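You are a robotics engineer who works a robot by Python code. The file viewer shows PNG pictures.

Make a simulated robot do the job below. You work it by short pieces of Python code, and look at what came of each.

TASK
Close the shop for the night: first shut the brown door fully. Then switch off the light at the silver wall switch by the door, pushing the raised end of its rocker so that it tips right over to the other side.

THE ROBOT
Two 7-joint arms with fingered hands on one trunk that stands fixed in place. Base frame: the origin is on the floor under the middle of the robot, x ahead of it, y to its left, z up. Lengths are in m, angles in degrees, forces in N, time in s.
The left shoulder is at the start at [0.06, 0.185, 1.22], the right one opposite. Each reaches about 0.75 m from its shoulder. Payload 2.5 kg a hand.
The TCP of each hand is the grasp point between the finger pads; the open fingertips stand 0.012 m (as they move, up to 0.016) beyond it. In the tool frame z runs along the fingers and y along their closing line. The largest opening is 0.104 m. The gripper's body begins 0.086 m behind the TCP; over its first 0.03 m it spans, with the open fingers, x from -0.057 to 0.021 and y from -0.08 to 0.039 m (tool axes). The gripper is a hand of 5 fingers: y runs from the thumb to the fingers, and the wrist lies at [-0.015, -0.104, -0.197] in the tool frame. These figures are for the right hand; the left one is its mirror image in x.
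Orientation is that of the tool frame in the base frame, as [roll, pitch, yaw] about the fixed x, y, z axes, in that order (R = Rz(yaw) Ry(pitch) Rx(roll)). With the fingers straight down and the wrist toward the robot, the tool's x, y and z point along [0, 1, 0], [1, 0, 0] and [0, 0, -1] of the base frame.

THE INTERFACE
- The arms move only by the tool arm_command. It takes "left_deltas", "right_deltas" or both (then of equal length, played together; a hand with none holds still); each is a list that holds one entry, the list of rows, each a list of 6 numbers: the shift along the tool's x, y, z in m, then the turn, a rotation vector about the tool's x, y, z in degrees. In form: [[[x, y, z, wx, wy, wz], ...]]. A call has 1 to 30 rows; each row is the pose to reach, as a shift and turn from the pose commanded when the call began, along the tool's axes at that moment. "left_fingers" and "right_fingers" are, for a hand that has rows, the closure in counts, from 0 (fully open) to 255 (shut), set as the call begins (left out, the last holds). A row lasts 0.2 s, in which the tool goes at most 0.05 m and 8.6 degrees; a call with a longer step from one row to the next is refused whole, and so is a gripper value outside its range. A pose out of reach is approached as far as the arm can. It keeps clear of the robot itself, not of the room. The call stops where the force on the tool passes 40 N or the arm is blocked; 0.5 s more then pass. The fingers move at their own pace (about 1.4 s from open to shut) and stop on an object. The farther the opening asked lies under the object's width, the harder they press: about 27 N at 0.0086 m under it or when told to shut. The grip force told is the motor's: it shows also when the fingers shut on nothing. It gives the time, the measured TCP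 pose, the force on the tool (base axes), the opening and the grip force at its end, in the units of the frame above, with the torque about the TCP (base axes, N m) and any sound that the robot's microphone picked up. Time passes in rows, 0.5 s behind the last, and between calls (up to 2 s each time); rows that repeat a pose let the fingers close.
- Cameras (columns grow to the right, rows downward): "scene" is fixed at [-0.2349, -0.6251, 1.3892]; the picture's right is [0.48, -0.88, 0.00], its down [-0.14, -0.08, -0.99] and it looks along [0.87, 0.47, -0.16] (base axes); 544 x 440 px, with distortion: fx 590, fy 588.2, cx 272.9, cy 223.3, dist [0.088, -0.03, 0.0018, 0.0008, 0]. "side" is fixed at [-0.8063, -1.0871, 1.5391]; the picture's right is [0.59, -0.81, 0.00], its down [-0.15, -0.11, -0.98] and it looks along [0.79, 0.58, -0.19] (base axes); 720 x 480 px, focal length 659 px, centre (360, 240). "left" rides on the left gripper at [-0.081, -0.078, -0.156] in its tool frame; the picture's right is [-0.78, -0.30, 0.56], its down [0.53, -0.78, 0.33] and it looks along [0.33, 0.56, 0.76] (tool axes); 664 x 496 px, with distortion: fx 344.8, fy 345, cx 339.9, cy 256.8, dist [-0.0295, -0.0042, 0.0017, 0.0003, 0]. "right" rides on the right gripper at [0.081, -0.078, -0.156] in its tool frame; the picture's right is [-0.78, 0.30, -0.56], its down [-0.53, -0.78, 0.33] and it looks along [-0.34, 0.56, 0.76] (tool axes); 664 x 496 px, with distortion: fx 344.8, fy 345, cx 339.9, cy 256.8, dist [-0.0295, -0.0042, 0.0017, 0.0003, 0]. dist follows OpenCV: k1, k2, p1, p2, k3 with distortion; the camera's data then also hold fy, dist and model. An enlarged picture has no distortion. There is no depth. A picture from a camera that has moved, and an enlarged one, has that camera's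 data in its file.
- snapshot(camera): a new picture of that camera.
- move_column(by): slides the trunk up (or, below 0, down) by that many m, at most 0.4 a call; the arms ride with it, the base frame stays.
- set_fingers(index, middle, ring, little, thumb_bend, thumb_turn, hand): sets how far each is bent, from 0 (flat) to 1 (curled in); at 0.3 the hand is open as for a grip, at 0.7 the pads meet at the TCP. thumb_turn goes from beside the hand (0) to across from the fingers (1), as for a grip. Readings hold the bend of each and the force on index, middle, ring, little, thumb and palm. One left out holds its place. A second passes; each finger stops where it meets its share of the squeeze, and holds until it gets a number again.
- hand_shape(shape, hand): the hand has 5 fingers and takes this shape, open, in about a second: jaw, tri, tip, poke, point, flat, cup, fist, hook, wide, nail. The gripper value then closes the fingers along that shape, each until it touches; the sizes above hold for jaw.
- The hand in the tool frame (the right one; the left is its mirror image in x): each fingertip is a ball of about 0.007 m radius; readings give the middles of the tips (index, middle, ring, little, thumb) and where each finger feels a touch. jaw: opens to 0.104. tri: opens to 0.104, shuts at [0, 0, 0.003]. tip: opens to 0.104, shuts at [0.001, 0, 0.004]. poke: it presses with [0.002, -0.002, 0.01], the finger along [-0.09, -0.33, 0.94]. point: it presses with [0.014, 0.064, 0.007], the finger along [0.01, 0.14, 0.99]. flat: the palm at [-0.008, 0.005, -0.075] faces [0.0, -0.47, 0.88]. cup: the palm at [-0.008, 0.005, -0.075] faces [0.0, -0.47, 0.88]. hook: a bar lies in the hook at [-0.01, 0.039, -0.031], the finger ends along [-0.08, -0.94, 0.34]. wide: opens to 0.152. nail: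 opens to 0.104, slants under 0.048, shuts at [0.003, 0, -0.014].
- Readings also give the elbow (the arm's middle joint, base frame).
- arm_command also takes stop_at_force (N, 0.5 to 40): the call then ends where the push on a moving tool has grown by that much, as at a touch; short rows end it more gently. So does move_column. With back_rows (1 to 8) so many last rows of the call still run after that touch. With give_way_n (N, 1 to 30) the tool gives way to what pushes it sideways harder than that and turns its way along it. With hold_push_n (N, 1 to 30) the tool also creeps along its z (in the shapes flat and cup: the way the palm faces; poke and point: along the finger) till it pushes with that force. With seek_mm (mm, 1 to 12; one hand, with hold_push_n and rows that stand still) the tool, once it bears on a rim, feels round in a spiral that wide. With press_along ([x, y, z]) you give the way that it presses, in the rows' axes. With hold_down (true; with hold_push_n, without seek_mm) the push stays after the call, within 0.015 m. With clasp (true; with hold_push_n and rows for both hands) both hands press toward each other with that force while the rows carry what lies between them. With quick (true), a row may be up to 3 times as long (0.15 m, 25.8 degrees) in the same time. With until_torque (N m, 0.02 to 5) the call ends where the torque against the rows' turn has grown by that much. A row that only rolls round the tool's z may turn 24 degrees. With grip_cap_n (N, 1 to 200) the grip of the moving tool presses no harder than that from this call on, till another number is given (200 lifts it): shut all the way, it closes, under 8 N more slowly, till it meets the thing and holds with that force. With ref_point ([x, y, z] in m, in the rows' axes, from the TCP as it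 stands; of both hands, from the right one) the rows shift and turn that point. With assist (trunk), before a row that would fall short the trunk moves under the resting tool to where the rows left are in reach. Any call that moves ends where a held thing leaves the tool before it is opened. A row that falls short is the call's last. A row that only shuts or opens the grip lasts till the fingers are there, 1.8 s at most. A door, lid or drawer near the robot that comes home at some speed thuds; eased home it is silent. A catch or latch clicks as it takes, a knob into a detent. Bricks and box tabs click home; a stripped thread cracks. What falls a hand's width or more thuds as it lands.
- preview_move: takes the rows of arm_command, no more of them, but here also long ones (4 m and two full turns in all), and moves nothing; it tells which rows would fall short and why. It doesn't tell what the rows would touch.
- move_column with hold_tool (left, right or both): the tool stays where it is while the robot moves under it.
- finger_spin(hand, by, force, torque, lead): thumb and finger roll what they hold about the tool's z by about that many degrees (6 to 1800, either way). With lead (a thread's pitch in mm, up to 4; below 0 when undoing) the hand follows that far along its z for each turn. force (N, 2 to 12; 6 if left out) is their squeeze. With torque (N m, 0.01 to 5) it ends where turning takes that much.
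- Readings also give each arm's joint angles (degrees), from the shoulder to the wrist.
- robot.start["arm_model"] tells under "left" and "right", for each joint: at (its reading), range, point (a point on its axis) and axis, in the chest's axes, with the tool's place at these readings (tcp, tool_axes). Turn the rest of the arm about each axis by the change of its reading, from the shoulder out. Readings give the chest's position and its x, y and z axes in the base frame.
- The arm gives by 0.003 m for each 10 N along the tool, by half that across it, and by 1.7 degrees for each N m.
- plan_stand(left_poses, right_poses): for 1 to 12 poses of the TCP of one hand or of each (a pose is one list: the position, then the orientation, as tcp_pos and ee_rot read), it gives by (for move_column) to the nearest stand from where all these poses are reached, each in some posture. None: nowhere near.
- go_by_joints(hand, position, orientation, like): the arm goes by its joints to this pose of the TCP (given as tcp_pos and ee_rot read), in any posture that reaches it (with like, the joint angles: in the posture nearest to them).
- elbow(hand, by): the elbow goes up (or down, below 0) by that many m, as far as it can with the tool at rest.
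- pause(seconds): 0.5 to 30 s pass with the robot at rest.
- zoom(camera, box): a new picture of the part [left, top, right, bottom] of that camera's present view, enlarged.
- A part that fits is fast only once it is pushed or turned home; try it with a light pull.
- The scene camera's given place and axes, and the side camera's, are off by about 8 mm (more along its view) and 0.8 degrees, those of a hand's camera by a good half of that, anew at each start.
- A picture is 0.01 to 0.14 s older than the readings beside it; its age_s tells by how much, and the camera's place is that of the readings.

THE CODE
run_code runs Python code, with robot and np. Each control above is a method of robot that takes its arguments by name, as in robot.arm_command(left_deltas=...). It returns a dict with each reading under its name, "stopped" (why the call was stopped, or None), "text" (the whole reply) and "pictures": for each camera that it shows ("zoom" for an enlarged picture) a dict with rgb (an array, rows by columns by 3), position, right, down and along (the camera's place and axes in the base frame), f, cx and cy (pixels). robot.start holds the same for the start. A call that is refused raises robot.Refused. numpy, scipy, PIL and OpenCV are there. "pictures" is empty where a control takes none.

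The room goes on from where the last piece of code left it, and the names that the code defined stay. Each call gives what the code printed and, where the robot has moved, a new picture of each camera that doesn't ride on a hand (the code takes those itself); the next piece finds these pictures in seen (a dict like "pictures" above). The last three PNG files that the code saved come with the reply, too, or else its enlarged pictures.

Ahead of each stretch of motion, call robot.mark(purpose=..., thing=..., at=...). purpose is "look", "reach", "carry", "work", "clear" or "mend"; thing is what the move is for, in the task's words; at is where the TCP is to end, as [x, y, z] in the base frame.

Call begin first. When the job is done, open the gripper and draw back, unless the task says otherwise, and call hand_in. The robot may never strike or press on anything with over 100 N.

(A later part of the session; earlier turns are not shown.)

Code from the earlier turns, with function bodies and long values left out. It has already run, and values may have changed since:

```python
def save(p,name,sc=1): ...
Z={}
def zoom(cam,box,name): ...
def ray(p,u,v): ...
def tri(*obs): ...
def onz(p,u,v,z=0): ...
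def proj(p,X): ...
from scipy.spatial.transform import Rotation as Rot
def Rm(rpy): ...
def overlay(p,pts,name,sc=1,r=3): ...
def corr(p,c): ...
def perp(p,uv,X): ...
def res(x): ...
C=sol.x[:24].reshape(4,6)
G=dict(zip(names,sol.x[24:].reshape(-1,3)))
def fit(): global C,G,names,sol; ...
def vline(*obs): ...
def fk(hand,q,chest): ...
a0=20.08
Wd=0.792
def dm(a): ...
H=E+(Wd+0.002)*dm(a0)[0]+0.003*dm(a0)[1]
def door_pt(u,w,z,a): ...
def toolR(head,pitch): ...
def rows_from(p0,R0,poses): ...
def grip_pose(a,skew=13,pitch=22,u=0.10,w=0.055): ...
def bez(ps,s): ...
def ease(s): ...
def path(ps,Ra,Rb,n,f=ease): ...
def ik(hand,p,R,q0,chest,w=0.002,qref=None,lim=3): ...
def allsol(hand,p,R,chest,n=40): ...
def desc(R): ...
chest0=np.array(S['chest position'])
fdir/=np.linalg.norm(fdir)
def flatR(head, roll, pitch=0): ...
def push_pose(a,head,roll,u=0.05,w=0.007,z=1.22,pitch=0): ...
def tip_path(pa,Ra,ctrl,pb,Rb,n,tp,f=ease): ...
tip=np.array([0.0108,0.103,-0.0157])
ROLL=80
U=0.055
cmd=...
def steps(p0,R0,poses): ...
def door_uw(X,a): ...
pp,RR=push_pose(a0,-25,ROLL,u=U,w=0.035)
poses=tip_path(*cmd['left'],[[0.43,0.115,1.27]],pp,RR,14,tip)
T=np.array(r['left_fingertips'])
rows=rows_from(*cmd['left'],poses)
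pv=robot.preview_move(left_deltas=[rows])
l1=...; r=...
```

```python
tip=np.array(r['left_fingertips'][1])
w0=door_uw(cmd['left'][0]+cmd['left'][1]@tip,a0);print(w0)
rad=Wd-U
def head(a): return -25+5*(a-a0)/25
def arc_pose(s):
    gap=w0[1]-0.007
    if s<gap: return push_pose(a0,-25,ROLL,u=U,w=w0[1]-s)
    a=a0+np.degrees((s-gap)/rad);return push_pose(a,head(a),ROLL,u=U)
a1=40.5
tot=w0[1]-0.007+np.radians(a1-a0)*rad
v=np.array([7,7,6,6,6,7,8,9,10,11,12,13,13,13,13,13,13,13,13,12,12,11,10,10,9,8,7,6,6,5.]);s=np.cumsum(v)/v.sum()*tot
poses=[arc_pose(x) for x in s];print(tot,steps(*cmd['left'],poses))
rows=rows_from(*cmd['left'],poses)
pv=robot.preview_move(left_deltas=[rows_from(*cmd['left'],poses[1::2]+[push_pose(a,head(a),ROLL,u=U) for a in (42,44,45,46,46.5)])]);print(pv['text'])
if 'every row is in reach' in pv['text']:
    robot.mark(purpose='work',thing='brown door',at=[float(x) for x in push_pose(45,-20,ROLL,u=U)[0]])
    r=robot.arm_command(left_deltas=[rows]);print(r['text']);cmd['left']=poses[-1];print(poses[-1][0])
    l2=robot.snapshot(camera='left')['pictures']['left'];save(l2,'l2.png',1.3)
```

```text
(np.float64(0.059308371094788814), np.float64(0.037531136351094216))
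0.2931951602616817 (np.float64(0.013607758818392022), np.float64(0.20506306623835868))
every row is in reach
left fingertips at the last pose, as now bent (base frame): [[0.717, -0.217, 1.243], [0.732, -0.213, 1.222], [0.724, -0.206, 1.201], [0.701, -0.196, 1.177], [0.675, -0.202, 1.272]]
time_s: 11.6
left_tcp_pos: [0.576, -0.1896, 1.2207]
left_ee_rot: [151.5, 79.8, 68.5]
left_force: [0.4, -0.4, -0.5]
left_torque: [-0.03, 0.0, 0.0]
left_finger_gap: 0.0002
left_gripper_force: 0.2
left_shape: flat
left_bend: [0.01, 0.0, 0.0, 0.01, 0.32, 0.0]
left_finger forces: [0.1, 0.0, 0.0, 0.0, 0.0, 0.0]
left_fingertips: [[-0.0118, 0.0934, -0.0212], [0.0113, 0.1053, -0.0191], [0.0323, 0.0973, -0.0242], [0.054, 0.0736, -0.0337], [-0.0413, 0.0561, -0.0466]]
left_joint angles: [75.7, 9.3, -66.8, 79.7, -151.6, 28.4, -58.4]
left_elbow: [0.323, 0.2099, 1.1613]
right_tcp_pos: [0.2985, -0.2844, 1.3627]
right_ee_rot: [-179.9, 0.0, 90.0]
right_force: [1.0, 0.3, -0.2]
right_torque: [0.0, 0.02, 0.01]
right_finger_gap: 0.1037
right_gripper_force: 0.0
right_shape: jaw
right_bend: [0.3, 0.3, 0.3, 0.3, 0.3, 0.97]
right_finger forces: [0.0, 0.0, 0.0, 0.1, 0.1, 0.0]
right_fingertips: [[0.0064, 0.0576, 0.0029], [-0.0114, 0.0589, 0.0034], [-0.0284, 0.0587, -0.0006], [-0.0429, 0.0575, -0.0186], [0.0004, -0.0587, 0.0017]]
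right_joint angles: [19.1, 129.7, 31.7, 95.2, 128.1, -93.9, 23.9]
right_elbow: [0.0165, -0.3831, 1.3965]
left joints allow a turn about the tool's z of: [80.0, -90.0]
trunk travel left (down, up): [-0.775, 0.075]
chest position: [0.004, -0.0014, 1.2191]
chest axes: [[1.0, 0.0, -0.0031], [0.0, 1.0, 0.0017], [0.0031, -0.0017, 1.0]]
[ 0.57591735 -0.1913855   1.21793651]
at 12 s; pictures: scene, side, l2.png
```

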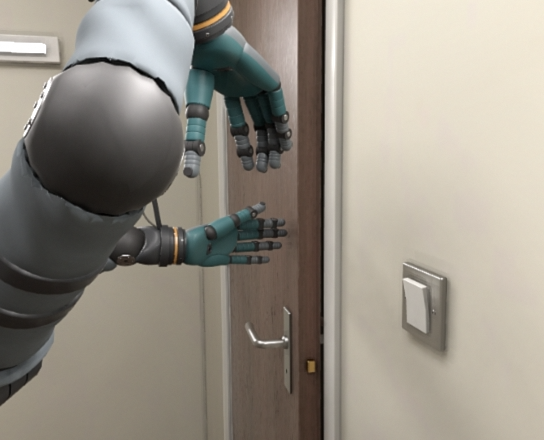

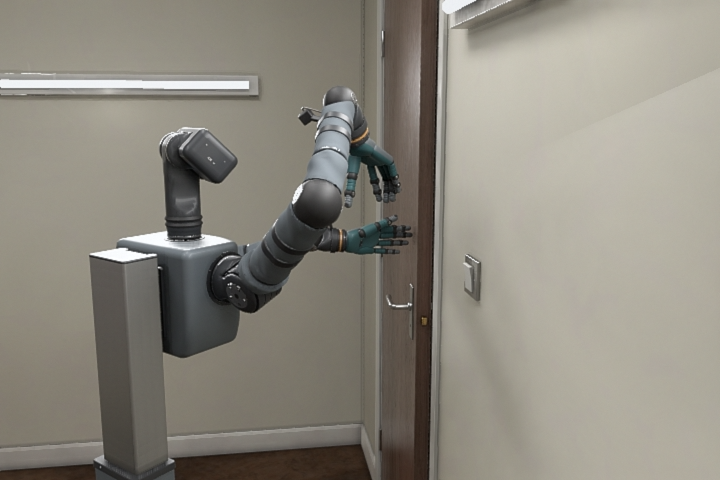

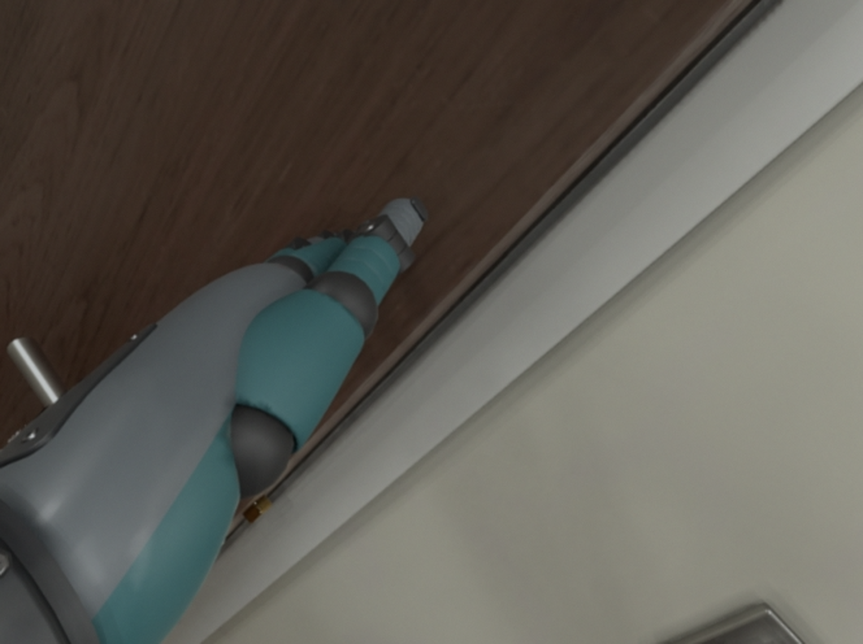

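```python
v=np.array([3,4,4,4,3.5,3,3,2.5]+[2.1]*22);aa=a1+np.cumsum(v)/v.sum()*(46.2-a1)
poses=[push_pose(a,head(a),ROLL,u=U) for a in aa]
r=robot.arm_command(left_deltas=[rows_from(*cmd['left'],poses)],stop_at_force=18);print(r['stopped']);print(r['text'])
def tipsW(r,h): return np.array(r[h+'_tcp_pos'])+np.array(r[h+'_fingertips'])@Rm(r[h+'_ee_rot']).T
print(tipsW(r,'left'),[door_uw(X,45) for X in tipsW(r,'left')])
l3=robot.snapshot(camera='left')['pictures']['left'];save(l3,'l3.png',1.3)
zoom('scene',[230,190,380,420],'z_door')
```

```text
stopped in row 18 (left hand): the force on the tool changed by as much as was asked; the commanded pose now lies on the row's line, as far along as the tool got
time_s: 15.8
left_tcp_pos: [0.6056, -0.2206, 1.222]
left_ee_rot: [150.6, 80.4, 70.5]
left_force: [-8.2, 4.0, -0.7]
left_torque: [-0.04, 0.04, 0.76]
left_finger_gap: 0.0002
left_gripper_force: 0.1
left_shape: flat
left_bend: [0.01, 0.0, 0.0, 0.0, 0.32, 0.0]
left_finger forces: [0.1, 8.6, 0.1, 0.1, 0.0, 0.1]
left_fingertips: [[-0.0112, 0.0925, -0.0208], [0.0091, 0.1066, -0.0209], [0.0323, 0.0973, -0.0242], [0.0552, 0.0761, -0.0354], [-0.0413, 0.0561, -0.0466]]
left_touch: [-, [0.006, 0.1147, -0.0194], -, -, -]
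left_joint angles: [77.2, -1.3, -65.8, 63.7, -154.8, 24.9, -58.7]
left_elbow: [0.3246, 0.1596, 1.1661]
right_tcp_pos: [0.2984, -0.2841, 1.3628]
right_ee_rot: [-179.9, 0.0, 89.9]
right_force: [0.4, 0.4, 0.0]
right_torque: [0.01, 0.0, -0.02]
right_finger_gap: 0.1037
right_gripper_force: 0.1
right_shape: jaw
right_bend: [0.3, 0.3, 0.3, 0.3, 0.3, 0.97]
right_finger forces: [0.0, 0.1, 0.1, 0.1, 0.1, 0.0]
right_fingertips: [[0.0064, 0.0576, 0.0029], [-0.0114, 0.0589, 0.0034], [-0.0284, 0.0587, -0.0006], [-0.0429, 0.0575, -0.0186], [0.0004, -0.0587, 0.0017]]
right_joint angles: [18.7, 129.7, 31.6, 94.9, 128.0, -93.6, 23.7]
right_elbow: [0.0186, -0.3832, 1.395]
left joints allow a turn about the tool's z of: [50.0, -60.0]
trunk travel left (down, up): [-0.774, 0.076]
chest position: [0.0004, -0.0005, 1.2174]
chest axes: [[1.0, 0.0, -0.001], [0.0, 1.0, 0.0006], [0.001, -0.0006, 1.0]]
stopped in row 18 (left hand): the force on the tool changed by as much as was asked; the commanded pose now lies on the row's line, as far along as the tool got
[[ 0.69222602 -0.1868056   1.24363795]
 [ 0.70719618 -0.18118419  1.22479109]
 [ 0.69876671 -0.17586284  1.20163407]
 [ 0.67723463 -0.16486598  1.17894644]
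 [ 0.65023511 -0.17244065  1.27408497]] [(np.float64(0.0462990911207668), np.float64(0.03549245956922005)), (np.float64(0.060859529461325446), np.float64(0.028881899675450566)), (np.float64(0.05866175466810741), np.float64(0.038605196238947356)), (np.float64(0.05121222691484539), np.float64(0.06160662428397816)), (np.float64(0.02676458473829435), np.float64(0.07534207646788955))]
z_door (442, 544, 3) {'position': array([-0.2349, -0.6251,  1.3892]), 'right': array([ 0.4787, -0.878 ,  0.    ]), 'down': array([-0.1396, -0.0761, -0.9873]), 'along': array([ 0.8668,  0.4726, -0.159 ]), 'f': 1140.2, 'cx': 210.2, 'cy': 64.5, 'age_s': 0.07}
at 16 s; pictures: scene, side, l3.png, z_door.png
```

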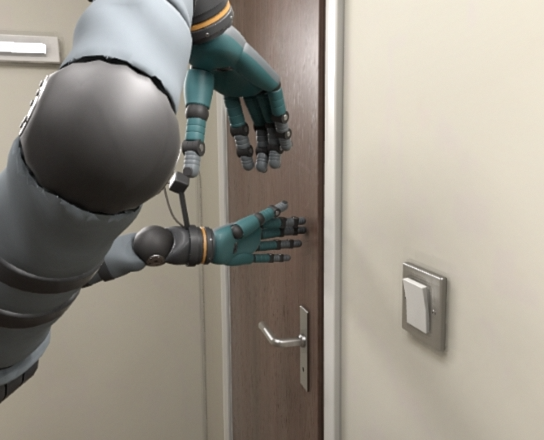

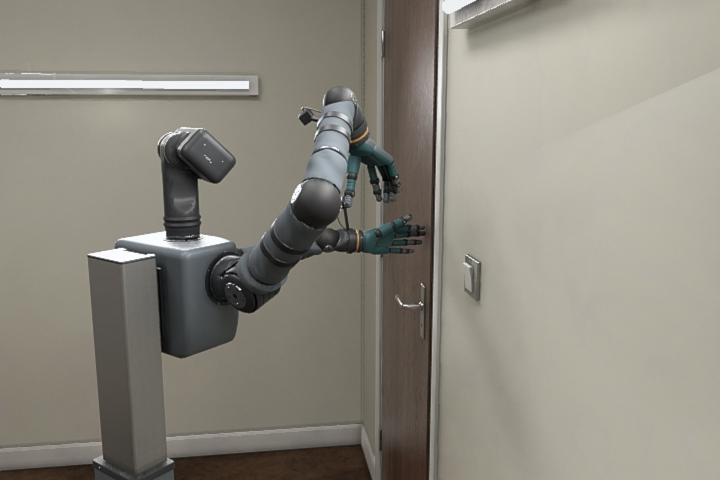

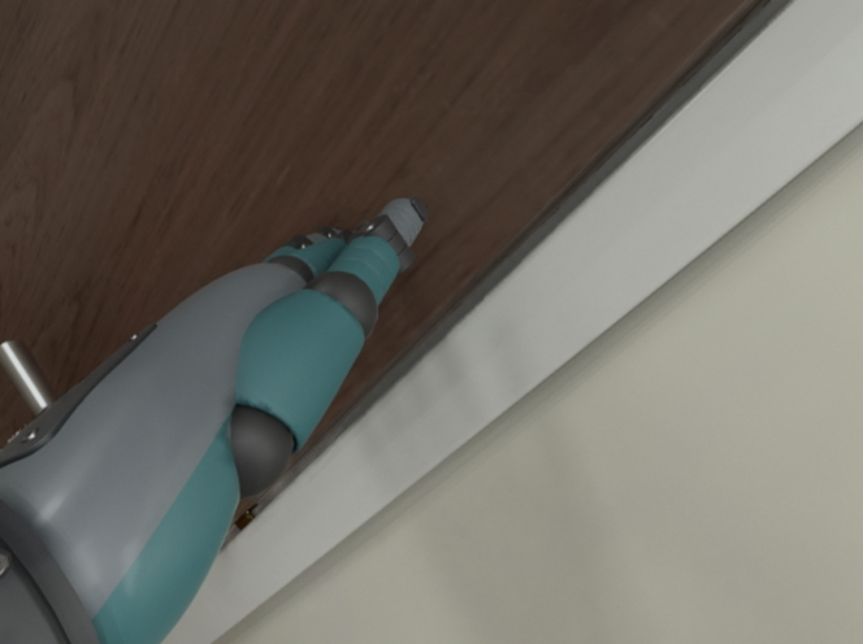

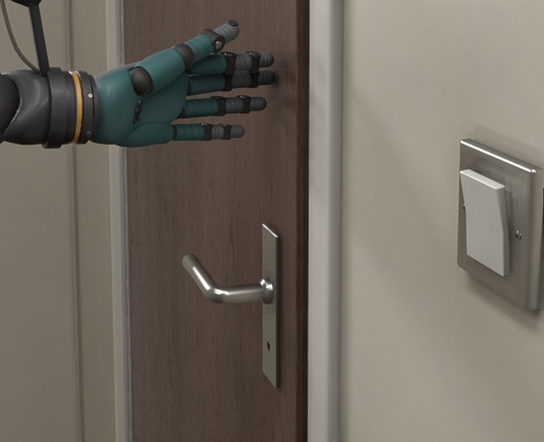

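```python
zoom('left',[150,365,240,435],'zl_bolt')
zoom('scene',[280,320,360,400],'z_bolt')
zoom('right',[130,130,330,330],'zr_door')
```

```text
zl_bolt (498, 664, 3) {'position': array([ 0.497, -0.093,  1.318]), 'right': array([-0.2345, -0.7123,  0.6616]), 'down': array([-0.6741, -0.3712, -0.6386]), 'along': array([ 0.7005, -0.5957, -0.3931]), 'f': 2374.0, 'cx': 1343.2, 'cy': -747.4, 'age_s': 0.085}
z_bolt (442, 544, 3) {'position': array([-0.2349, -0.6251,  1.3892]), 'right': array([ 0.4787, -0.878 ,  0.    ]), 'down': array([-0.1396, -0.0761, -0.9873]), 'along': array([ 0.8668,  0.4726, -0.159 ]), 'f': 3292.3, 'cx': 10.7, 'cy': -538.3, 'age_s': 0.07}
zr_door (498, 664, 3) {'position': array([ 0.2202, -0.2037,  1.519 ]), 'right': array([ 0.2962, -0.7768,  0.5558]), 'down': array([-0.7782, -0.5336, -0.3312]), 'along': array([ 0.5537, -0.3344, -0.7626]), 'f': 844.8, 'cx': 606.0, 'cy': 317.0, 'age_s': 0.102}
at 16 s; pictures: zl_bolt.png, z_bolt.png, zr_door.png
```

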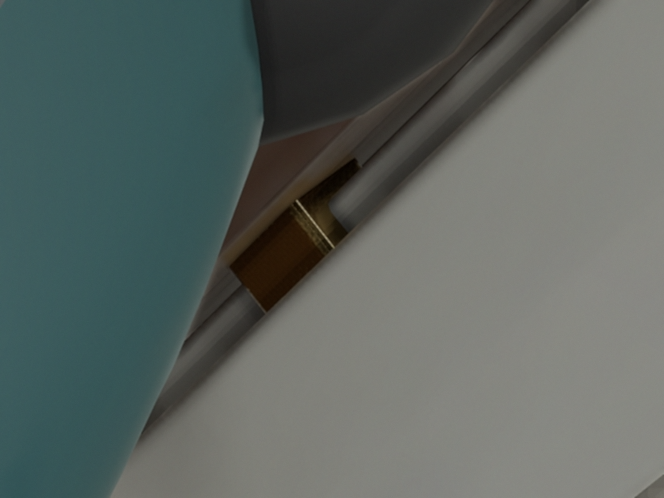

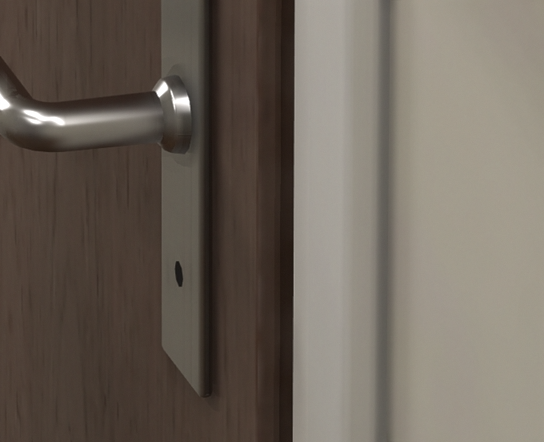

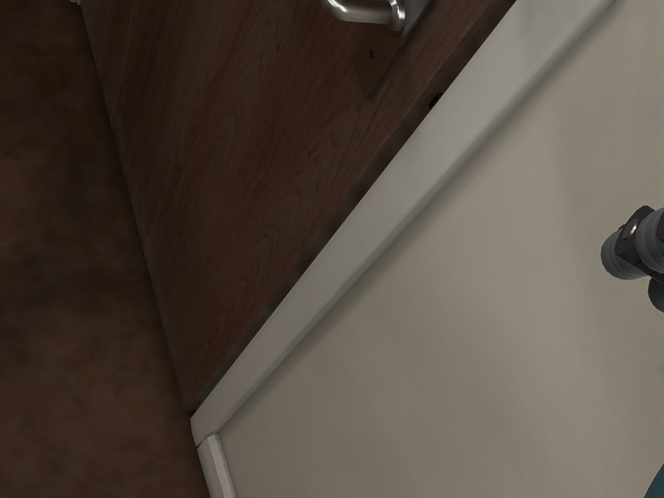

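```python
Rl=Rm(r['left_ee_rot']);nd=np.r_[-dm(44.3)[1],0]
rows=[list(map(float,np.r_[Rl.T@nd*0.0012*i,0,0,0])) for i in range(1,31)]
r=robot.arm_command(left_deltas=[rows],stop_at_force=23);print(r['text'])
print(tipsW(r,'left'),[np.round(door_uw(X,45),4) for X in tipsW(r,'left')])
l4=robot.snapshot(camera='left')['pictures']['left'];save(l4,'l4.png',1.3)
zoom('left',[150,365,240,435],'zl_bolt2')
zoom('scene',[230,190,380,420],'z_door2')
```

```text
time_s: 18.7
left_tcp_pos: [0.6172, -0.2248, 1.2249]
left_ee_rot: [154.5, 81.4, 78.6]
left_force: [-7.6, 4.2, -1.0]
left_torque: [-0.03, 0.01, 0.8]
left_finger_gap: 0.0002
left_gripper_force: 0.1
left_shape: flat
left_bend: [0.01, 0.0, 0.0, 0.0, 0.32, 0.0]
left_finger forces: [0.1, 8.9, 0.0, 0.0, 0.0, 0.0]
left_fingertips: [[-0.0124, 0.0936, -0.0206], [0.0068, 0.1084, -0.0208], [0.0323, 0.0973, -0.0242], [0.0552, 0.0761, -0.0354], [-0.0413, 0.0561, -0.0466]]
left_touch: [-, [0.0061, 0.1109, -0.0183], -, -, -]
left_joint angles: [80.7, -3.2, -70.2, 60.8, -162.1, 27.4, -45.6]
left_elbow: [0.3262, 0.1525, 1.1801]
right_tcp_pos: [0.2983, -0.2845, 1.3628]
right_ee_rot: [-179.9, 0.0, 89.9]
right_force: [0.9, 0.3, -0.1]
right_torque: [-0.03, -0.04, -0.03]
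right_finger_gap: 0.1037
right_gripper_force: 0.0
right_shape: jaw
right_bend: [0.3, 0.3, 0.3, 0.3, 0.3, 0.97]
right_finger forces: [0.1, 0.0, 0.0, 0.1, 0.0, 0.0]
right_fingertips: [[0.0064, 0.0576, 0.0029], [-0.0114, 0.0589, 0.0034], [-0.0284, 0.0587, -0.0006], [-0.0429, 0.0575, -0.0186], [0.0004, -0.0587, 0.0017]]
right_joint angles: [18.5, 129.9, 31.7, 94.5, 128.1, -93.8, 23.5]
right_elbow: [0.018, -0.3849, 1.3903]
left joints allow a turn about the tool's z of: [0.0, -60.0]
trunk travel left (down, up): [-0.772, 0.078]
chest position: [0.0012, -0.0011, 1.2176]
chest axes: [[1.0, -0.0005, -0.0007], [0.0005, 1.0, 0.0007], [0.0007, -0.0007, 1.0]]
stopped in row 12 (left hand): the force on the tool changed by as much as was asked; the commanded pose now lies on the row's line, as far along as the tool got
[[ 0.70246417 -0.18448499  1.24596658]
 [ 0.71732248 -0.17794329  1.22796223]
 [ 0.70648611 -0.17359309  1.20249325]
 [ 0.683871   -0.16454918  1.17999759]
 [ 0.65888952 -0.17272091  1.27563669]] [array([0.0552, 0.0299]), array([0.0703, 0.024 ]), array([0.0657, 0.0348]), array([0.0561, 0.0571]), array([0.0327, 0.069 ])]
zl_bolt2 (498, 664, 3) {'position': array([ 0.5017, -0.1062,  1.3227]), 'right': array([-0.1724, -0.7195,  0.6727]), 'down': array([-0.6558, -0.4258, -0.6234]), 'along': array([ 0.735 , -0.5486, -0.3984]), 'f': 2374.0, 'cx': 1343.2, 'cy': -747.4, 'age_s': 0.088}
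z_door2 (442, 544, 3) {'position': array([-0.2349, -0.6251,  1.3892]), 'right': array([ 0.4787, -0.878 ,  0.    ]), 'down': array([-0.1396, -0.0761, -0.9873]), 'along': array([ 0.8668,  0.4726, -0.159 ]), 'f': 1140.2, 'cx': 210.2, 'cy': 64.5, 'age_s': 0.073}
at 19 s; pictures: scene, side, l4.png, zl_bolt2.png, z_door2.png
```

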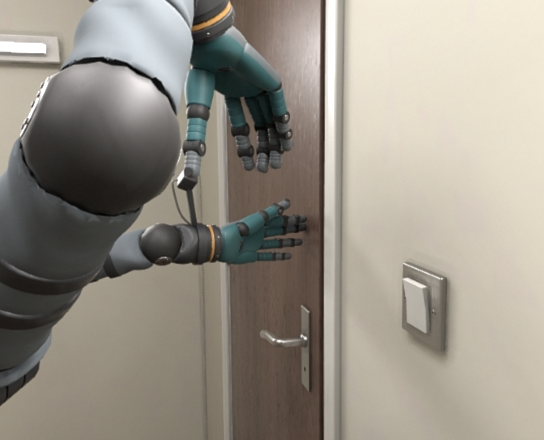

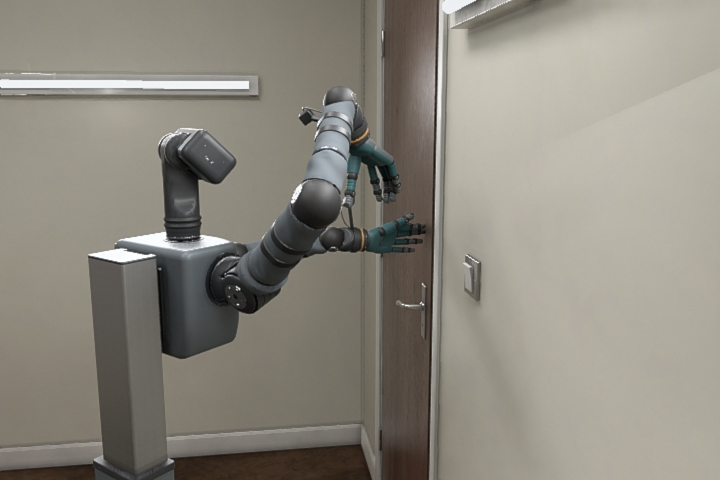

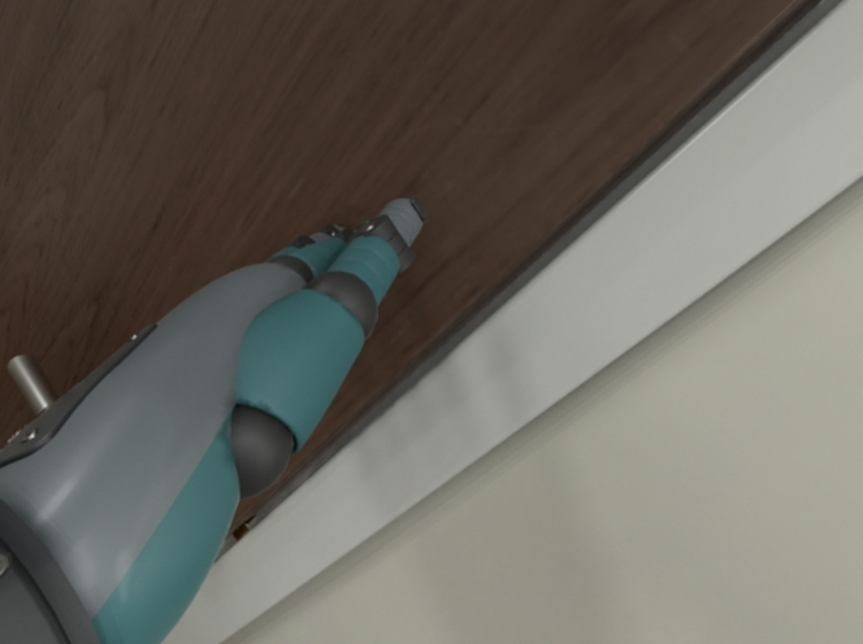

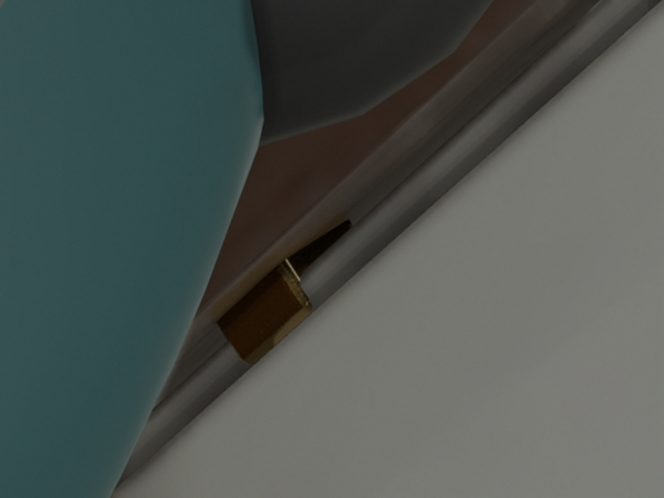

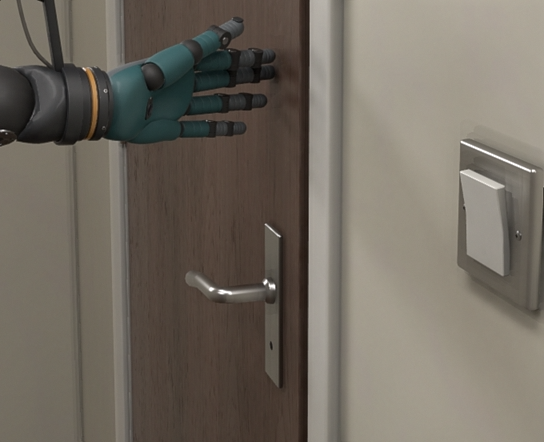

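```python
zoom('scene',[245,295,335,400],'z_lev')
zoom('side',[375,275,455,345],'zs_lev')
zoom('right',[170,70,290,180],'zr_lev')
```

```text
z_lev (442, 544, 3) {'position': array([-0.2349, -0.6251,  1.3892]), 'right': array([ 0.4787, -0.878 ,  0.    ]), 'down': array([-0.1396, -0.0761, -0.9873]), 'along': array([ 0.8668,  0.4726, -0.159 ]), 'f': 2507.7, 'cx': 199.5, 'cy': -304.8, 'age_s': 0.073}
zs_lev (480, 720, 3) {'position': array([-0.8063, -1.0871,  1.5391]), 'right': array([ 0.5883, -0.8086,  0.    ]), 'down': array([-0.1546, -0.1125, -0.9816]), 'along': array([ 0.7937,  0.5774, -0.1912]), 'f': 4521.6, 'cx': -17.1, 'cy': -240.0, 'age_s': 0.068}
zr_lev (498, 664, 3) {'position': array([ 0.2201, -0.2042,  1.519 ]), 'right': array([ 0.296 , -0.777 ,  0.5556]), 'down': array([-0.7784, -0.5333, -0.3311]), 'along': array([ 0.5535, -0.3344, -0.7627]), 'f': 1508.8, 'cx': 821.0, 'cy': 835.1, 'age_s': 0.071}
at 19 s; pictures: z_lev.png, zs_lev.png, zr_lev.png
```

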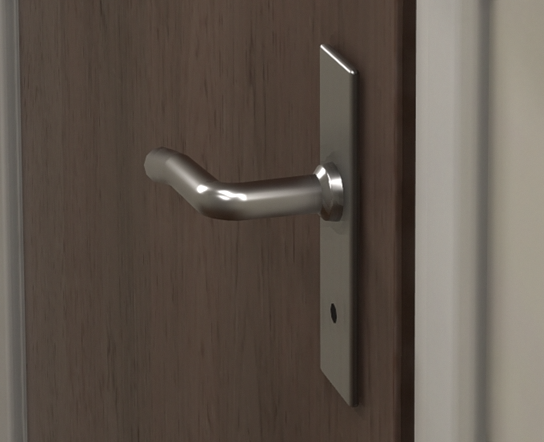

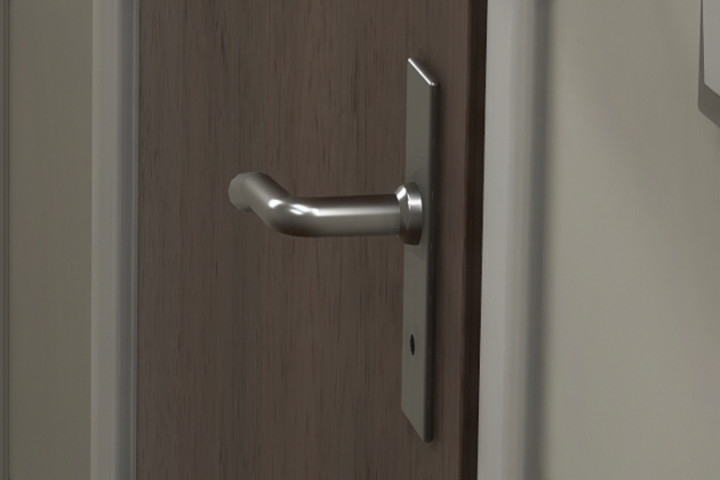

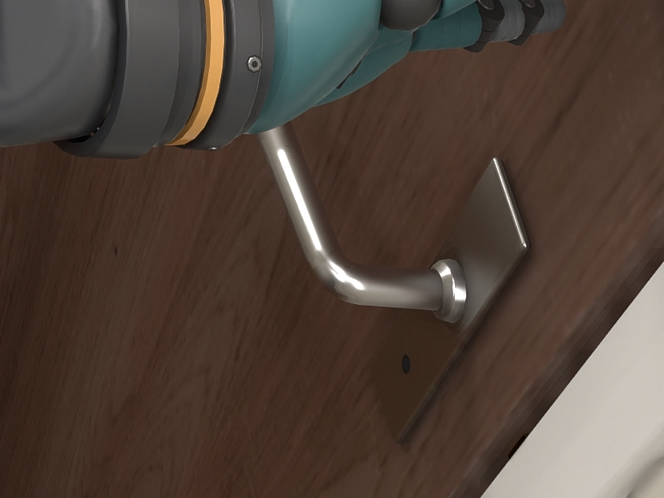

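```python
a_,b_,c_=corr(Z['z_lev'],C[0]),corr(Z['zs_lev'],C[1]),corr(Z['zr_lev'],C[3])
Tl=tipsW(r,'left')
aN=45-np.degrees((door_uw(Tl[1],45)[1]-0.007)/rad);print('door angle',aN)
for n,o in dict(plate_near=[(353,73),(436,84),(527,246)],plate_far=[(321,45),(409,58),(496,158)],key=[(333,313),(412,344),(406,364)],rose=[(326,192),(406,214),(443,289)],elbow=[(215,201),(288,215),(335,278)]).items():
    X,e=tri((a_,)+o[0],(b_,)+o[1],(c_,)+o[2]);print(n,X,e,np.round(door_uw(X,aN),4))
for nm,p,uv in [('scene',a_,(161,165)),('side',b_,(246,191))]:
    o,d=ray(p,*uv)
    ts=np.linspace(0.8,2.2,5000);k=np.argmin([abs(door_uw(o+d*t,aN)[0]-0.172) for t in ts]);X=o+d*ts[k];print('tip',nm,X,door_uw(X,aN))
# right flat hand
tipsRf=np.array([[0.0118,0.0934,-0.0212],[-0.0098,0.1065,-0.0196],[-0.0323,0.0973,-0.0242],[-0.0557,0.0743,-0.0348],[0.0413,0.0561,-0.0466]])
pR0=np.array(r['right_tcp_pos']);RR0=Rm(r['right_ee_rot'])
print(flatR(-15,10,-8).round(2))
```

```text
door angle 43.67736341186547
plate_near [ 0.697  -0.1995  1.077 ] [0.0004, 0.0008, 0.0005] [0.0404 0.0057]
plate_far [ 0.7245 -0.1711  1.0778] [0.0001, 0.0001, 0.0002] [0.0799 0.0073]
key [ 0.7093 -0.184   0.9632] [0.0001, 0.0002, 0.0003] [0.06   0.0085]
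rose [ 0.7079 -0.181   1.0179] [0.0005, 0.0001, 0.0005] [0.0611 0.0116]
elbow [ 0.6743 -0.1457  1.0193] [0.0006, 0.0004, 0.0002] [0.0612 0.0603]
tip scene [ 0.75744959 -0.07213175  0.99707912] (np.float64(0.17211398255292687), np.float64(0.05611866880571936))
tip side [ 0.75722082 -0.07207695  0.99703768] (np.float64(0.17198637395371785), np.float64(0.05631629202542014))
[[ 0.28  0.8   0.53]
 [ 0.94 -0.13 -0.3 ]
 [-0.17  0.58 -0.79]]
at 19 s; pictures: none, as the robot has not moved
```

```python
tipR=tipsRf[1]
dN=np.r_[dm(aN)[0],0];mN=np.r_[dm(aN)[1],0]
SP=door_pt(0.061,0.060,1.018,aN)
Tf=np.column_stack([[1,0,0],np.cross(fdir,[1,0,0]),fdir])
th0=10.7
def lever_pose(th,lift=0.0,adv=0.0,headg=-18,pitch=-8,arm=0.079,over=0.05):
    l=dN*np.cos(np.radians(th0))-np.array([0,0,1])*np.sin(np.radians(th0))
    f=toolR(headg,pitch)[:,2];y=np.cross(f,l);y/=np.linalg.norm(y);x=np.cross(y,f)
    R=np.column_stack([x,y,f])@Tf.T
    t=SP+arm*l+y*(0.018+lift)+f*over
    Q=Rot.from_rotvec(mN*np.radians(th-th0)).as_matrix()
    return SP+Q@(t-R@tipR-SP)-mN*adv,Q@R
for th in (10.7,35):
    p,R=lever_pose(th);print(th,p,[np.round(door_uw(p+R@t,aN)+((p+R@t)[2],),3) for t in tipsRf],'wrist',p+R@[-0.015,-0.104,-0.197])
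pa,Ra=lever_pose(th0,lift=0.018)
ta=pa+Ra@tipR
appR=tip_path(pR0,RR0,[[0.53,-0.30,1.24],[0.52,-0.27,1.03],ta-[0.12,0.02,-0.005]],pa,Ra,22,tipR)
print(steps(pR0,RR0,appR))
allp=appR+[lever_pose(t) for t in (10.7,20,30,38)]+[lever_pose(38,adv=0.017)]
print(robot.preview_move(right_deltas=[rows_from(pR0,RR0,allp)])['text'])
def hand_pts(p,R,hand,tips):
    sx=1 if hand=='right' else -1
    W=np.array([-0.015*sx,-0.104,-0.197]);pal=np.array([-0.012*sx,0.0,-0.09]);cam=np.array([0.081*sx,-0.078,-0.156])
    out=[(W+(pal-W)*s,0.042) for s in np.linspace(0,1,5)]+[(cam,0.03)]
    for t in tips:
        b=np.array([t[0]*0.8,0.02,-0.075]);out+=[(b+(t-b)*s,0.011) for s in np.linspace(0,1,4)]
    return [(p+R@x,rr) for x,rr in out]
def arm_pts(P): return [(P[3]+(P[5]-P[3])*s,0.05) for s in np.linspace(0,1,6)]
pl,Rl=np.array(r['left_tcp_pos']),Rm(r['left_ee_rot'])
Lp=hand_pts(pl,Rl,'left',np.array(r['left_fingertips']))+arm_pts(fk('left',r['left_joint angles'],chest0)[2])
nw=np.array([-0.7071,0.7071,0])
q=np.array(r['right_joint angles'])
for p,R in allp:
    q,e,er=ik('right',p,R,q,chest0,w=.02);P=fk('right',q,chest0)[2]
    Rp=hand_pts(p,R,'right',tipsRf)+arm_pts(P)
    dmin=min(np.linalg.norm(a-b)-ra-rb for a,ra in Rp for b,rb in Lp)
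    wall=min(a@nw+0.636-ra for a,ra in Rp)
    print(q.round(0),round(e,4),P[3].round(2),P[5].round(2),(p+R@tipR).round(3),round(dmin,3),round(wall,3))
```

```text
10.7 [ 0.70319887 -0.08803425  0.94874729] [array([0.177, 0.04 , 1.015]), array([0.165, 0.021, 1.027]), array([0.141, 0.02 , 1.032]), array([0.109, 0.032, 1.033]), array([0.183, 0.092, 1.006])] wrist [ 0.51917547 -0.00714128  1.04591579]
35 [ 0.67868564 -0.11144108  0.92982349] [array([0.166, 0.04 , 0.968]), array([0.16 , 0.021, 0.984]), array([0.14 , 0.02 , 0.998]), array([0.111, 0.032, 1.012]), array([0.167, 0.092, 0.957])] wrist [0.52853045 0.00179146 1.05016388]
(np.float64(0.03740861168806427), np.float64(2.383023686351775))
right hand would fall short: row 14, 15, 16, 17, 18, 19, 20, 21, 22, 23, 24, 25, 26, 27 (row 14: joint 1, 2 at its end (1 is at the shoulder); short by 0.017 m and 1.0 degrees; the last pose is in reach with the trunk moved by -0.05 m; with assist the robot looks for a place from which the rows are in reach)
right fingertips at the last pose, as now bent (base frame): [[0.743, -0.122, 0.941], [0.741, -0.135, 0.951], [0.737, -0.145, 0.965], [0.729, -0.144, 0.987], [0.629, -0.128, 0.912]]
[ 18. 128.  30.  99. 125. -90.  25.] 0.0 [ 0.02 -0.39  1.39] [ 0.2  -0.3   1.54] [ 0.417 -0.295  1.367] 0.158 0.112
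[ 18. 126.  28. 104. 122. -86.  28.] 0.0 [ 0.03 -0.4   1.38] [ 0.21 -0.29  1.52] [ 0.431 -0.295  1.349] 0.148 0.103
[ 17. 124.  26. 109. 117. -81.  31.] 0.0 [ 0.03 -0.4   1.37] [ 0.23 -0.29  1.49] [ 0.445 -0.294  1.326] 0.133 0.093
[ 16. 122.  24. 115. 112. -76.  36.] 0.0 [ 0.04 -0.41  1.37] [ 0.24 -0.28  1.46] [ 0.46  -0.293  1.301] 0.12 0.084
[ 14. 120.  21. 121. 105. -71.  41.] 0.0 [ 0.04 -0.41  1.36] [ 0.25 -0.27  1.43] [ 0.475 -0.29   1.273] 0.112 0.077
[ 10. 120.  19. 126.  96. -65.  48.] 0.0 [ 0.05 -0.41  1.36] [ 0.26 -0.26  1.39] [ 0.489 -0.285  1.244] 0.11 0.07
[  4. 121.  18. 130.  86. -60.  58.] 0.0 [ 0.07 -0.41  1.36] [ 0.27 -0.25  1.36] [ 0.503 -0.279  1.214] 0.094 0.065
[ -6. 123.  19. 133.  73. -57.  70.] 0.0 [ 0.09 -0.41  1.37] [ 0.28 -0.24  1.32] [ 0.517 -0.27   1.185] 0.082 0.062
[-18. 126.  23. 134.  60. -57.  84.] 0.0 [ 0.13 -0.4   1.37] [ 0.29 -0.22  1.28] [ 0.532 -0.258  1.158] 0.073 0.06
[-30. 131.  27. 134.  49. -59.  96.] 0.0 [ 0.17 -0.38  1.37] [ 0.3  -0.2   1.25] [ 0.548 -0.245  1.132] 0.055 0.059
[-41. 138.  31. 131.  42. -63. 105.] 0.0 [ 0.21 -0.36  1.36] [ 0.32 -0.18  1.22] [ 0.565 -0.23   1.11 ] 0.041 0.058
[-50. 144.  34. 126.  37. -67. 112.] 0.0 [ 0.24 -0.33  1.35] [ 0.33 -0.16  1.19] [ 0.584 -0.213  1.092] 0.035 0.057
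[-63. 144.  44. 120.  33. -73. 108.] 0.0015 [ 0.27 -0.33  1.31] [ 0.35 -0.14  1.17] [ 0.604 -0.196  1.077] 0.038 0.056
[-63. 144.  43. 117.  31. -67. 109.] 0.0201 [ 0.27 -0.33  1.31] [ 0.36 -0.15  1.16] [ 0.624 -0.178  1.065] 0.046 0.054
[-63. 144.  42. 114.  28. -61. 110.] 0.0393 [ 0.27 -0.33  1.31] [ 0.37 -0.15  1.16] [ 0.646 -0.161  1.057] 0.04 0.052
[-63. 144.  41. 111.  27. -57. 110.] 0.0588 [ 0.27 -0.33  1.31] [ 0.38 -0.16  1.16] [ 0.668 -0.145  1.052] 0.035 0.048
[-63. 144.  41. 109.  25. -53. 110.] 0.0779 [ 0.27 -0.33  1.31] [ 0.39 -0.16  1.16] [ 0.69  -0.131  1.049] 0.037 0.042
[-63. 144.  41. 106.  23. -50. 110.] 0.096 [ 0.27 -0.33  1.31] [ 0.4  -0.17  1.16] [ 0.711 -0.12   1.047] 0.044 0.036
[-63. 144.  41. 104.  22. -47. 111.] 0.1127 [ 0.27 -0.33  1.31] [ 0.41 -0.17  1.17] [ 0.731 -0.11   1.046] 0.047 0.029
[-63. 144.  41. 103.  21. -45. 111.] 0.1275 [ 0.27 -0.33  1.31] [ 0.42 -0.18  1.17] [ 0.749 -0.104  1.045] 0.047 0.022
[-63. 144.  40. 101.  20. -44. 111.] 0.14 [ 0.27 -0.33  1.31] [ 0.42 -0.18  1.17] [ 0.764 -0.099  1.045] 0.048 0.014
[-63. 144.  40. 100.  19. -42. 112.] 0.1501 [ 0.27 -0.33  1.31] [ 0.42 -0.18  1.17] [ 0.776 -0.097  1.045] 0.049 0.008
[-63. 144.  38. 100.  17. -42. 113.] 0.1566 [ 0.27 -0.33  1.31] [ 0.42 -0.19  1.16] [ 0.777 -0.102  1.027] 0.058 0.003
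[-63. 144.  38. 100.  21. -42. 105.] 0.1547 [ 0.27 -0.33  1.31] [ 0.42 -0.19  1.16] [ 0.777 -0.102  1.01 ] 0.058 0.003
[-63. 144.  38. 101.  25. -42.  95.] 0.1517 [ 0.27 -0.33  1.31] [ 0.42 -0.19  1.16] [ 0.775 -0.104  0.992] 0.058 0.003
[-63. 144.  38. 101.  28. -43.  87.] 0.1487 [ 0.27 -0.33  1.31] [ 0.42 -0.19  1.16] [ 0.772 -0.107  0.979] 0.057 0.003
[-63. 144.  38.  99.  28. -42.  87.] 0.1503 [ 0.27 -0.33  1.31] [ 0.43 -0.19  1.16] [ 0.783 -0.12   0.979] 0.062 -0.014
at 19 s; pictures: scene, side
```

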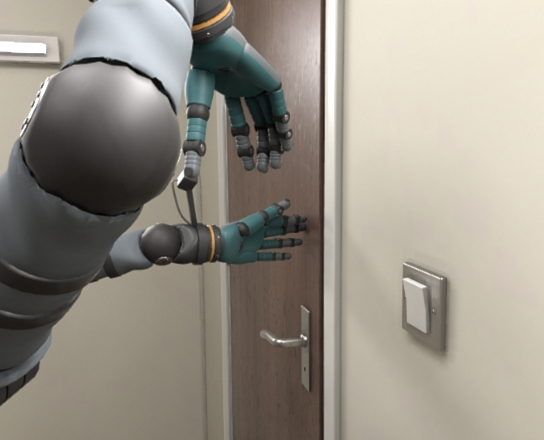

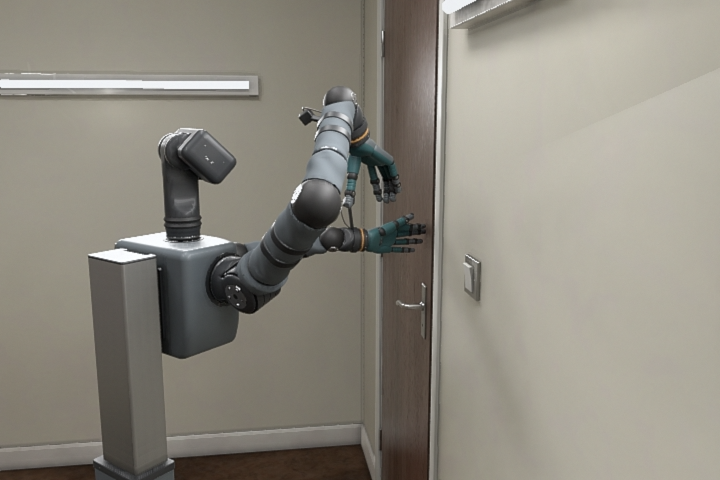

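```python
print('now',r['right_joint angles'])
for nm,(p,R) in [('above lever',(pa,Ra)),('pressed',lever_pose(35,adv=.016))]:
    print(nm)
    for q in allsol('right',p,R,chest0,40): print(q.round(0),fk('right',q,chest0)[2][3].round(2))
print('start pose')
for q in allsol('right',pR0,RR0,chest0,40): print(q.round(0),fk('right',q,chest0)[2][3].round(2))
```

```text
now [18.5, 129.9, 31.7, 94.5, 128.1, -93.8, 23.5]
above lever
[ 55. -20.  -7.  31. -75. -47.  61.] [ 0.28 -0.09  1.09]
[ 55. -20.  -5.  31. -76. -46.  60.] [ 0.28 -0.09  1.09]
[ 55. -20.  -5.  31. -76. -46.  60.] [ 0.28 -0.09  1.09]
[ 55. -20.  -5.  31. -76. -46.  60.] [ 0.28 -0.09  1.09]
[ 55. -20.  -5.  31. -76. -46.  60.] [ 0.28 -0.09  1.09]
[ 56. -16. -19.  31. -64. -50.  62.] [ 0.28 -0.1   1.09]
[ 56. -16. -19.  31. -64. -50.  62.] [ 0.28 -0.1   1.09]
[ 57. -15. -26.  31. -57. -52.  64.] [ 0.29 -0.11  1.09]
[ 58. -13. -32.  31. -52. -53.  65.] [ 0.29 -0.11  1.09]
[ 59. -11. -41.  31. -44. -55.  67.] [ 0.29 -0.12  1.1 ]
[ 59. -11. -41.  31. -44. -55.  67.] [ 0.29 -0.12  1.1 ]
[ 60. -10. -48.  31. -38. -56.  69.] [ 0.3  -0.12  1.1 ]
[ 61. -10. -48.  31. -37. -56.  69.] [ 0.3  -0.12  1.1 ]
[ 66.  -6. -73.  31. -16. -60.  76.] [ 0.31 -0.13  1.12]
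[ 67.  -6. -75.  31. -14. -60.  77.] [ 0.31 -0.14  1.12]
[ 67.  -6. -76.  31. -14. -60.  77.] [ 0.31 -0.14  1.12]
[  83.  -11. -137.   31.   39.  -56.   97.] [ 0.32 -0.12  1.17]
[  55.  -20.   -5.   31.  104.   46. -120.] [ 0.28 -0.09  1.09]
[  55.  -20.   -5.   31.  104.   46. -120.] [ 0.28 -0.09  1.09]
[  55.  -20.   -5.   31.  104.   46. -120.] [ 0.28 -0.09  1.09]
[  62.   -9.  -54.   31.  147.   57. -110.] [ 0.3  -0.13  1.1 ]
[  66.   -7.  -69.   31.  161.   59. -105.] [ 0.31 -0.13  1.12]
[  77.   -7. -114.   31. -161.   59.  -90.] [ 0.32 -0.13  1.15]
[  83.  -11. -137.   31. -140.   56.  -83.] [ 0.32 -0.12  1.17]
[  84.  -12. -144.   31. -134.   55.  -81.] [ 0.32 -0.12  1.18]
[  84.  -12. -144.   31. -134.   55.  -81.] [ 0.32 -0.12  1.18]
[  84.  -12. -144.   31. -134.   55.  -81.] [ 0.32 -0.12  1.18]
[  84.  -12. -144.   31. -134.   55.  -81.] [ 0.32 -0.12  1.18]
pressed
start pose
[ -12.  117.   77.   95.  111. -112.   34.] [ 0.09 -0.42  1.36]
[   7.  122.   51.   95.  119. -102.   29.] [ 0.05 -0.41  1.37]
[ 12. 124.  43.  95. 122. -99.  27.] [ 0.04 -0.4   1.38]
[ 14. 126.  39.  95. 124. -97.  26.] [ 0.03 -0.4   1.39]
[ 15. 126.  38.  95. 124. -97.  26.] [ 0.03 -0.39  1.39]
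[ 17. 128.  35.  95. 126. -95.  25.] [ 0.03 -0.39  1.39]
[ 26. 144.  11.  95. 143. -82.  12.] [-0.02 -0.34  1.43]
[ -12.  117.   77.   95.  -69.  112. -146.] [ 0.09 -0.42  1.36]
[ -11.  117.   77.   95.  -69.  112. -146.] [ 0.09 -0.42  1.36]
[  25.  140.   15.   95.  -42.   84. -165.] [-0.01 -0.35  1.42]
at 19 s; pictures: none, as the robot has not moved
```

```python
import re,ast
def commanded(hand,rd):
    t=robot.preview_move(**{hand+'_deltas':[[[0,0,0,0,0,0]]]})['text']
    W=np.array(ast.literal_eval(re.search(r'\(base frame\): (\[\[.*?\]\])',t).group(1)));T=np.array(rd[hand+'_fingertips'])
    R=Rot.align_vectors(W-W.mean(0),T-T.mean(0))[0].as_matrix();return W.mean(0)-R@T.mean(0),R,W
pc,Rc,W=commanded('left',r)
def fhead(R): f=R@fdir;return np.degrees(np.arctan2(f[1],f[0])).round(1),np.degrees(np.arcsin(f[2])).round(1)
print(pc,pl,fhead(Rc),fhead(Rl),[np.round(door_uw(X,aN),4) for X in W])
print('wrist',pl+Rl@[0.015,-0.104,-0.197],pc+Rc@[0.015,-0.104,-0.197],fk('left',r['left_joint angles'],chest0)[2][5],fhead(fk('left',r['left_joint angles'],chest0)[1]))
tipL=np.array(r['left_fingertips'][1])
for hd,ro in [(-20,80),(-28,80),(-28,65),(-32,65)]:
    for adv in (0,0.03):
        R=flatR(hd,ro);p=Tl[1]-mN*adv-R@tipL
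        q,e,er=ik('left',p,R,r['left_joint angles'],chest0,w=.02);print(hd,ro,adv,q.round(0),round(e,4))
```

```text
[ 0.6157753  -0.22632803  1.22461426] [ 0.6172 -0.2248  1.2249] (np.float64(-16.4), np.float64(-0.6)) (np.float64(-14.0), np.float64(-0.4)) [array([0.0513, 0.0099]), array([0.0663, 0.0025]), array([0.0625, 0.013 ]), array([0.0521, 0.0368]), array([0.0299, 0.0483])]
wrist [ 0.46848885 -0.05833869  1.22996226] [ 0.47411418 -0.05382782  1.22969416] [ 0.46661355 -0.05581176  1.23327743] (np.float64(-13.8), np.float64(-0.3))
-20 80 0 [  85.    1.  -79.   60. -149.   17.  -50.] 0.0
-20 80 0.03 [  92.   -8.  -92.   43. -141.    7.  -46.] 0.0001
-28 80 0 [  77.    1.  -61.   56. -106.   20. -111.] 0.0001
-28 80 0.03 [  76.  -13.  -40.   38. -104.   27. -136.] 0.0002
-28 65 0 [ 105.    1. -114.   56. -150.   -2.  -27.] 0.0
-28 65 0.03 [  80.  -11.  -48.   38. -108.   29. -137.] 0.0002
-32 65 0 [ 104.    2. -115.   52. -159.  -10.  -19.] 0.0
-32 65 0.03 [ 101.   -9. -120.   32. -161.  -19.  -12.] 0.0001
at 19 s; pictures: scene, side
```

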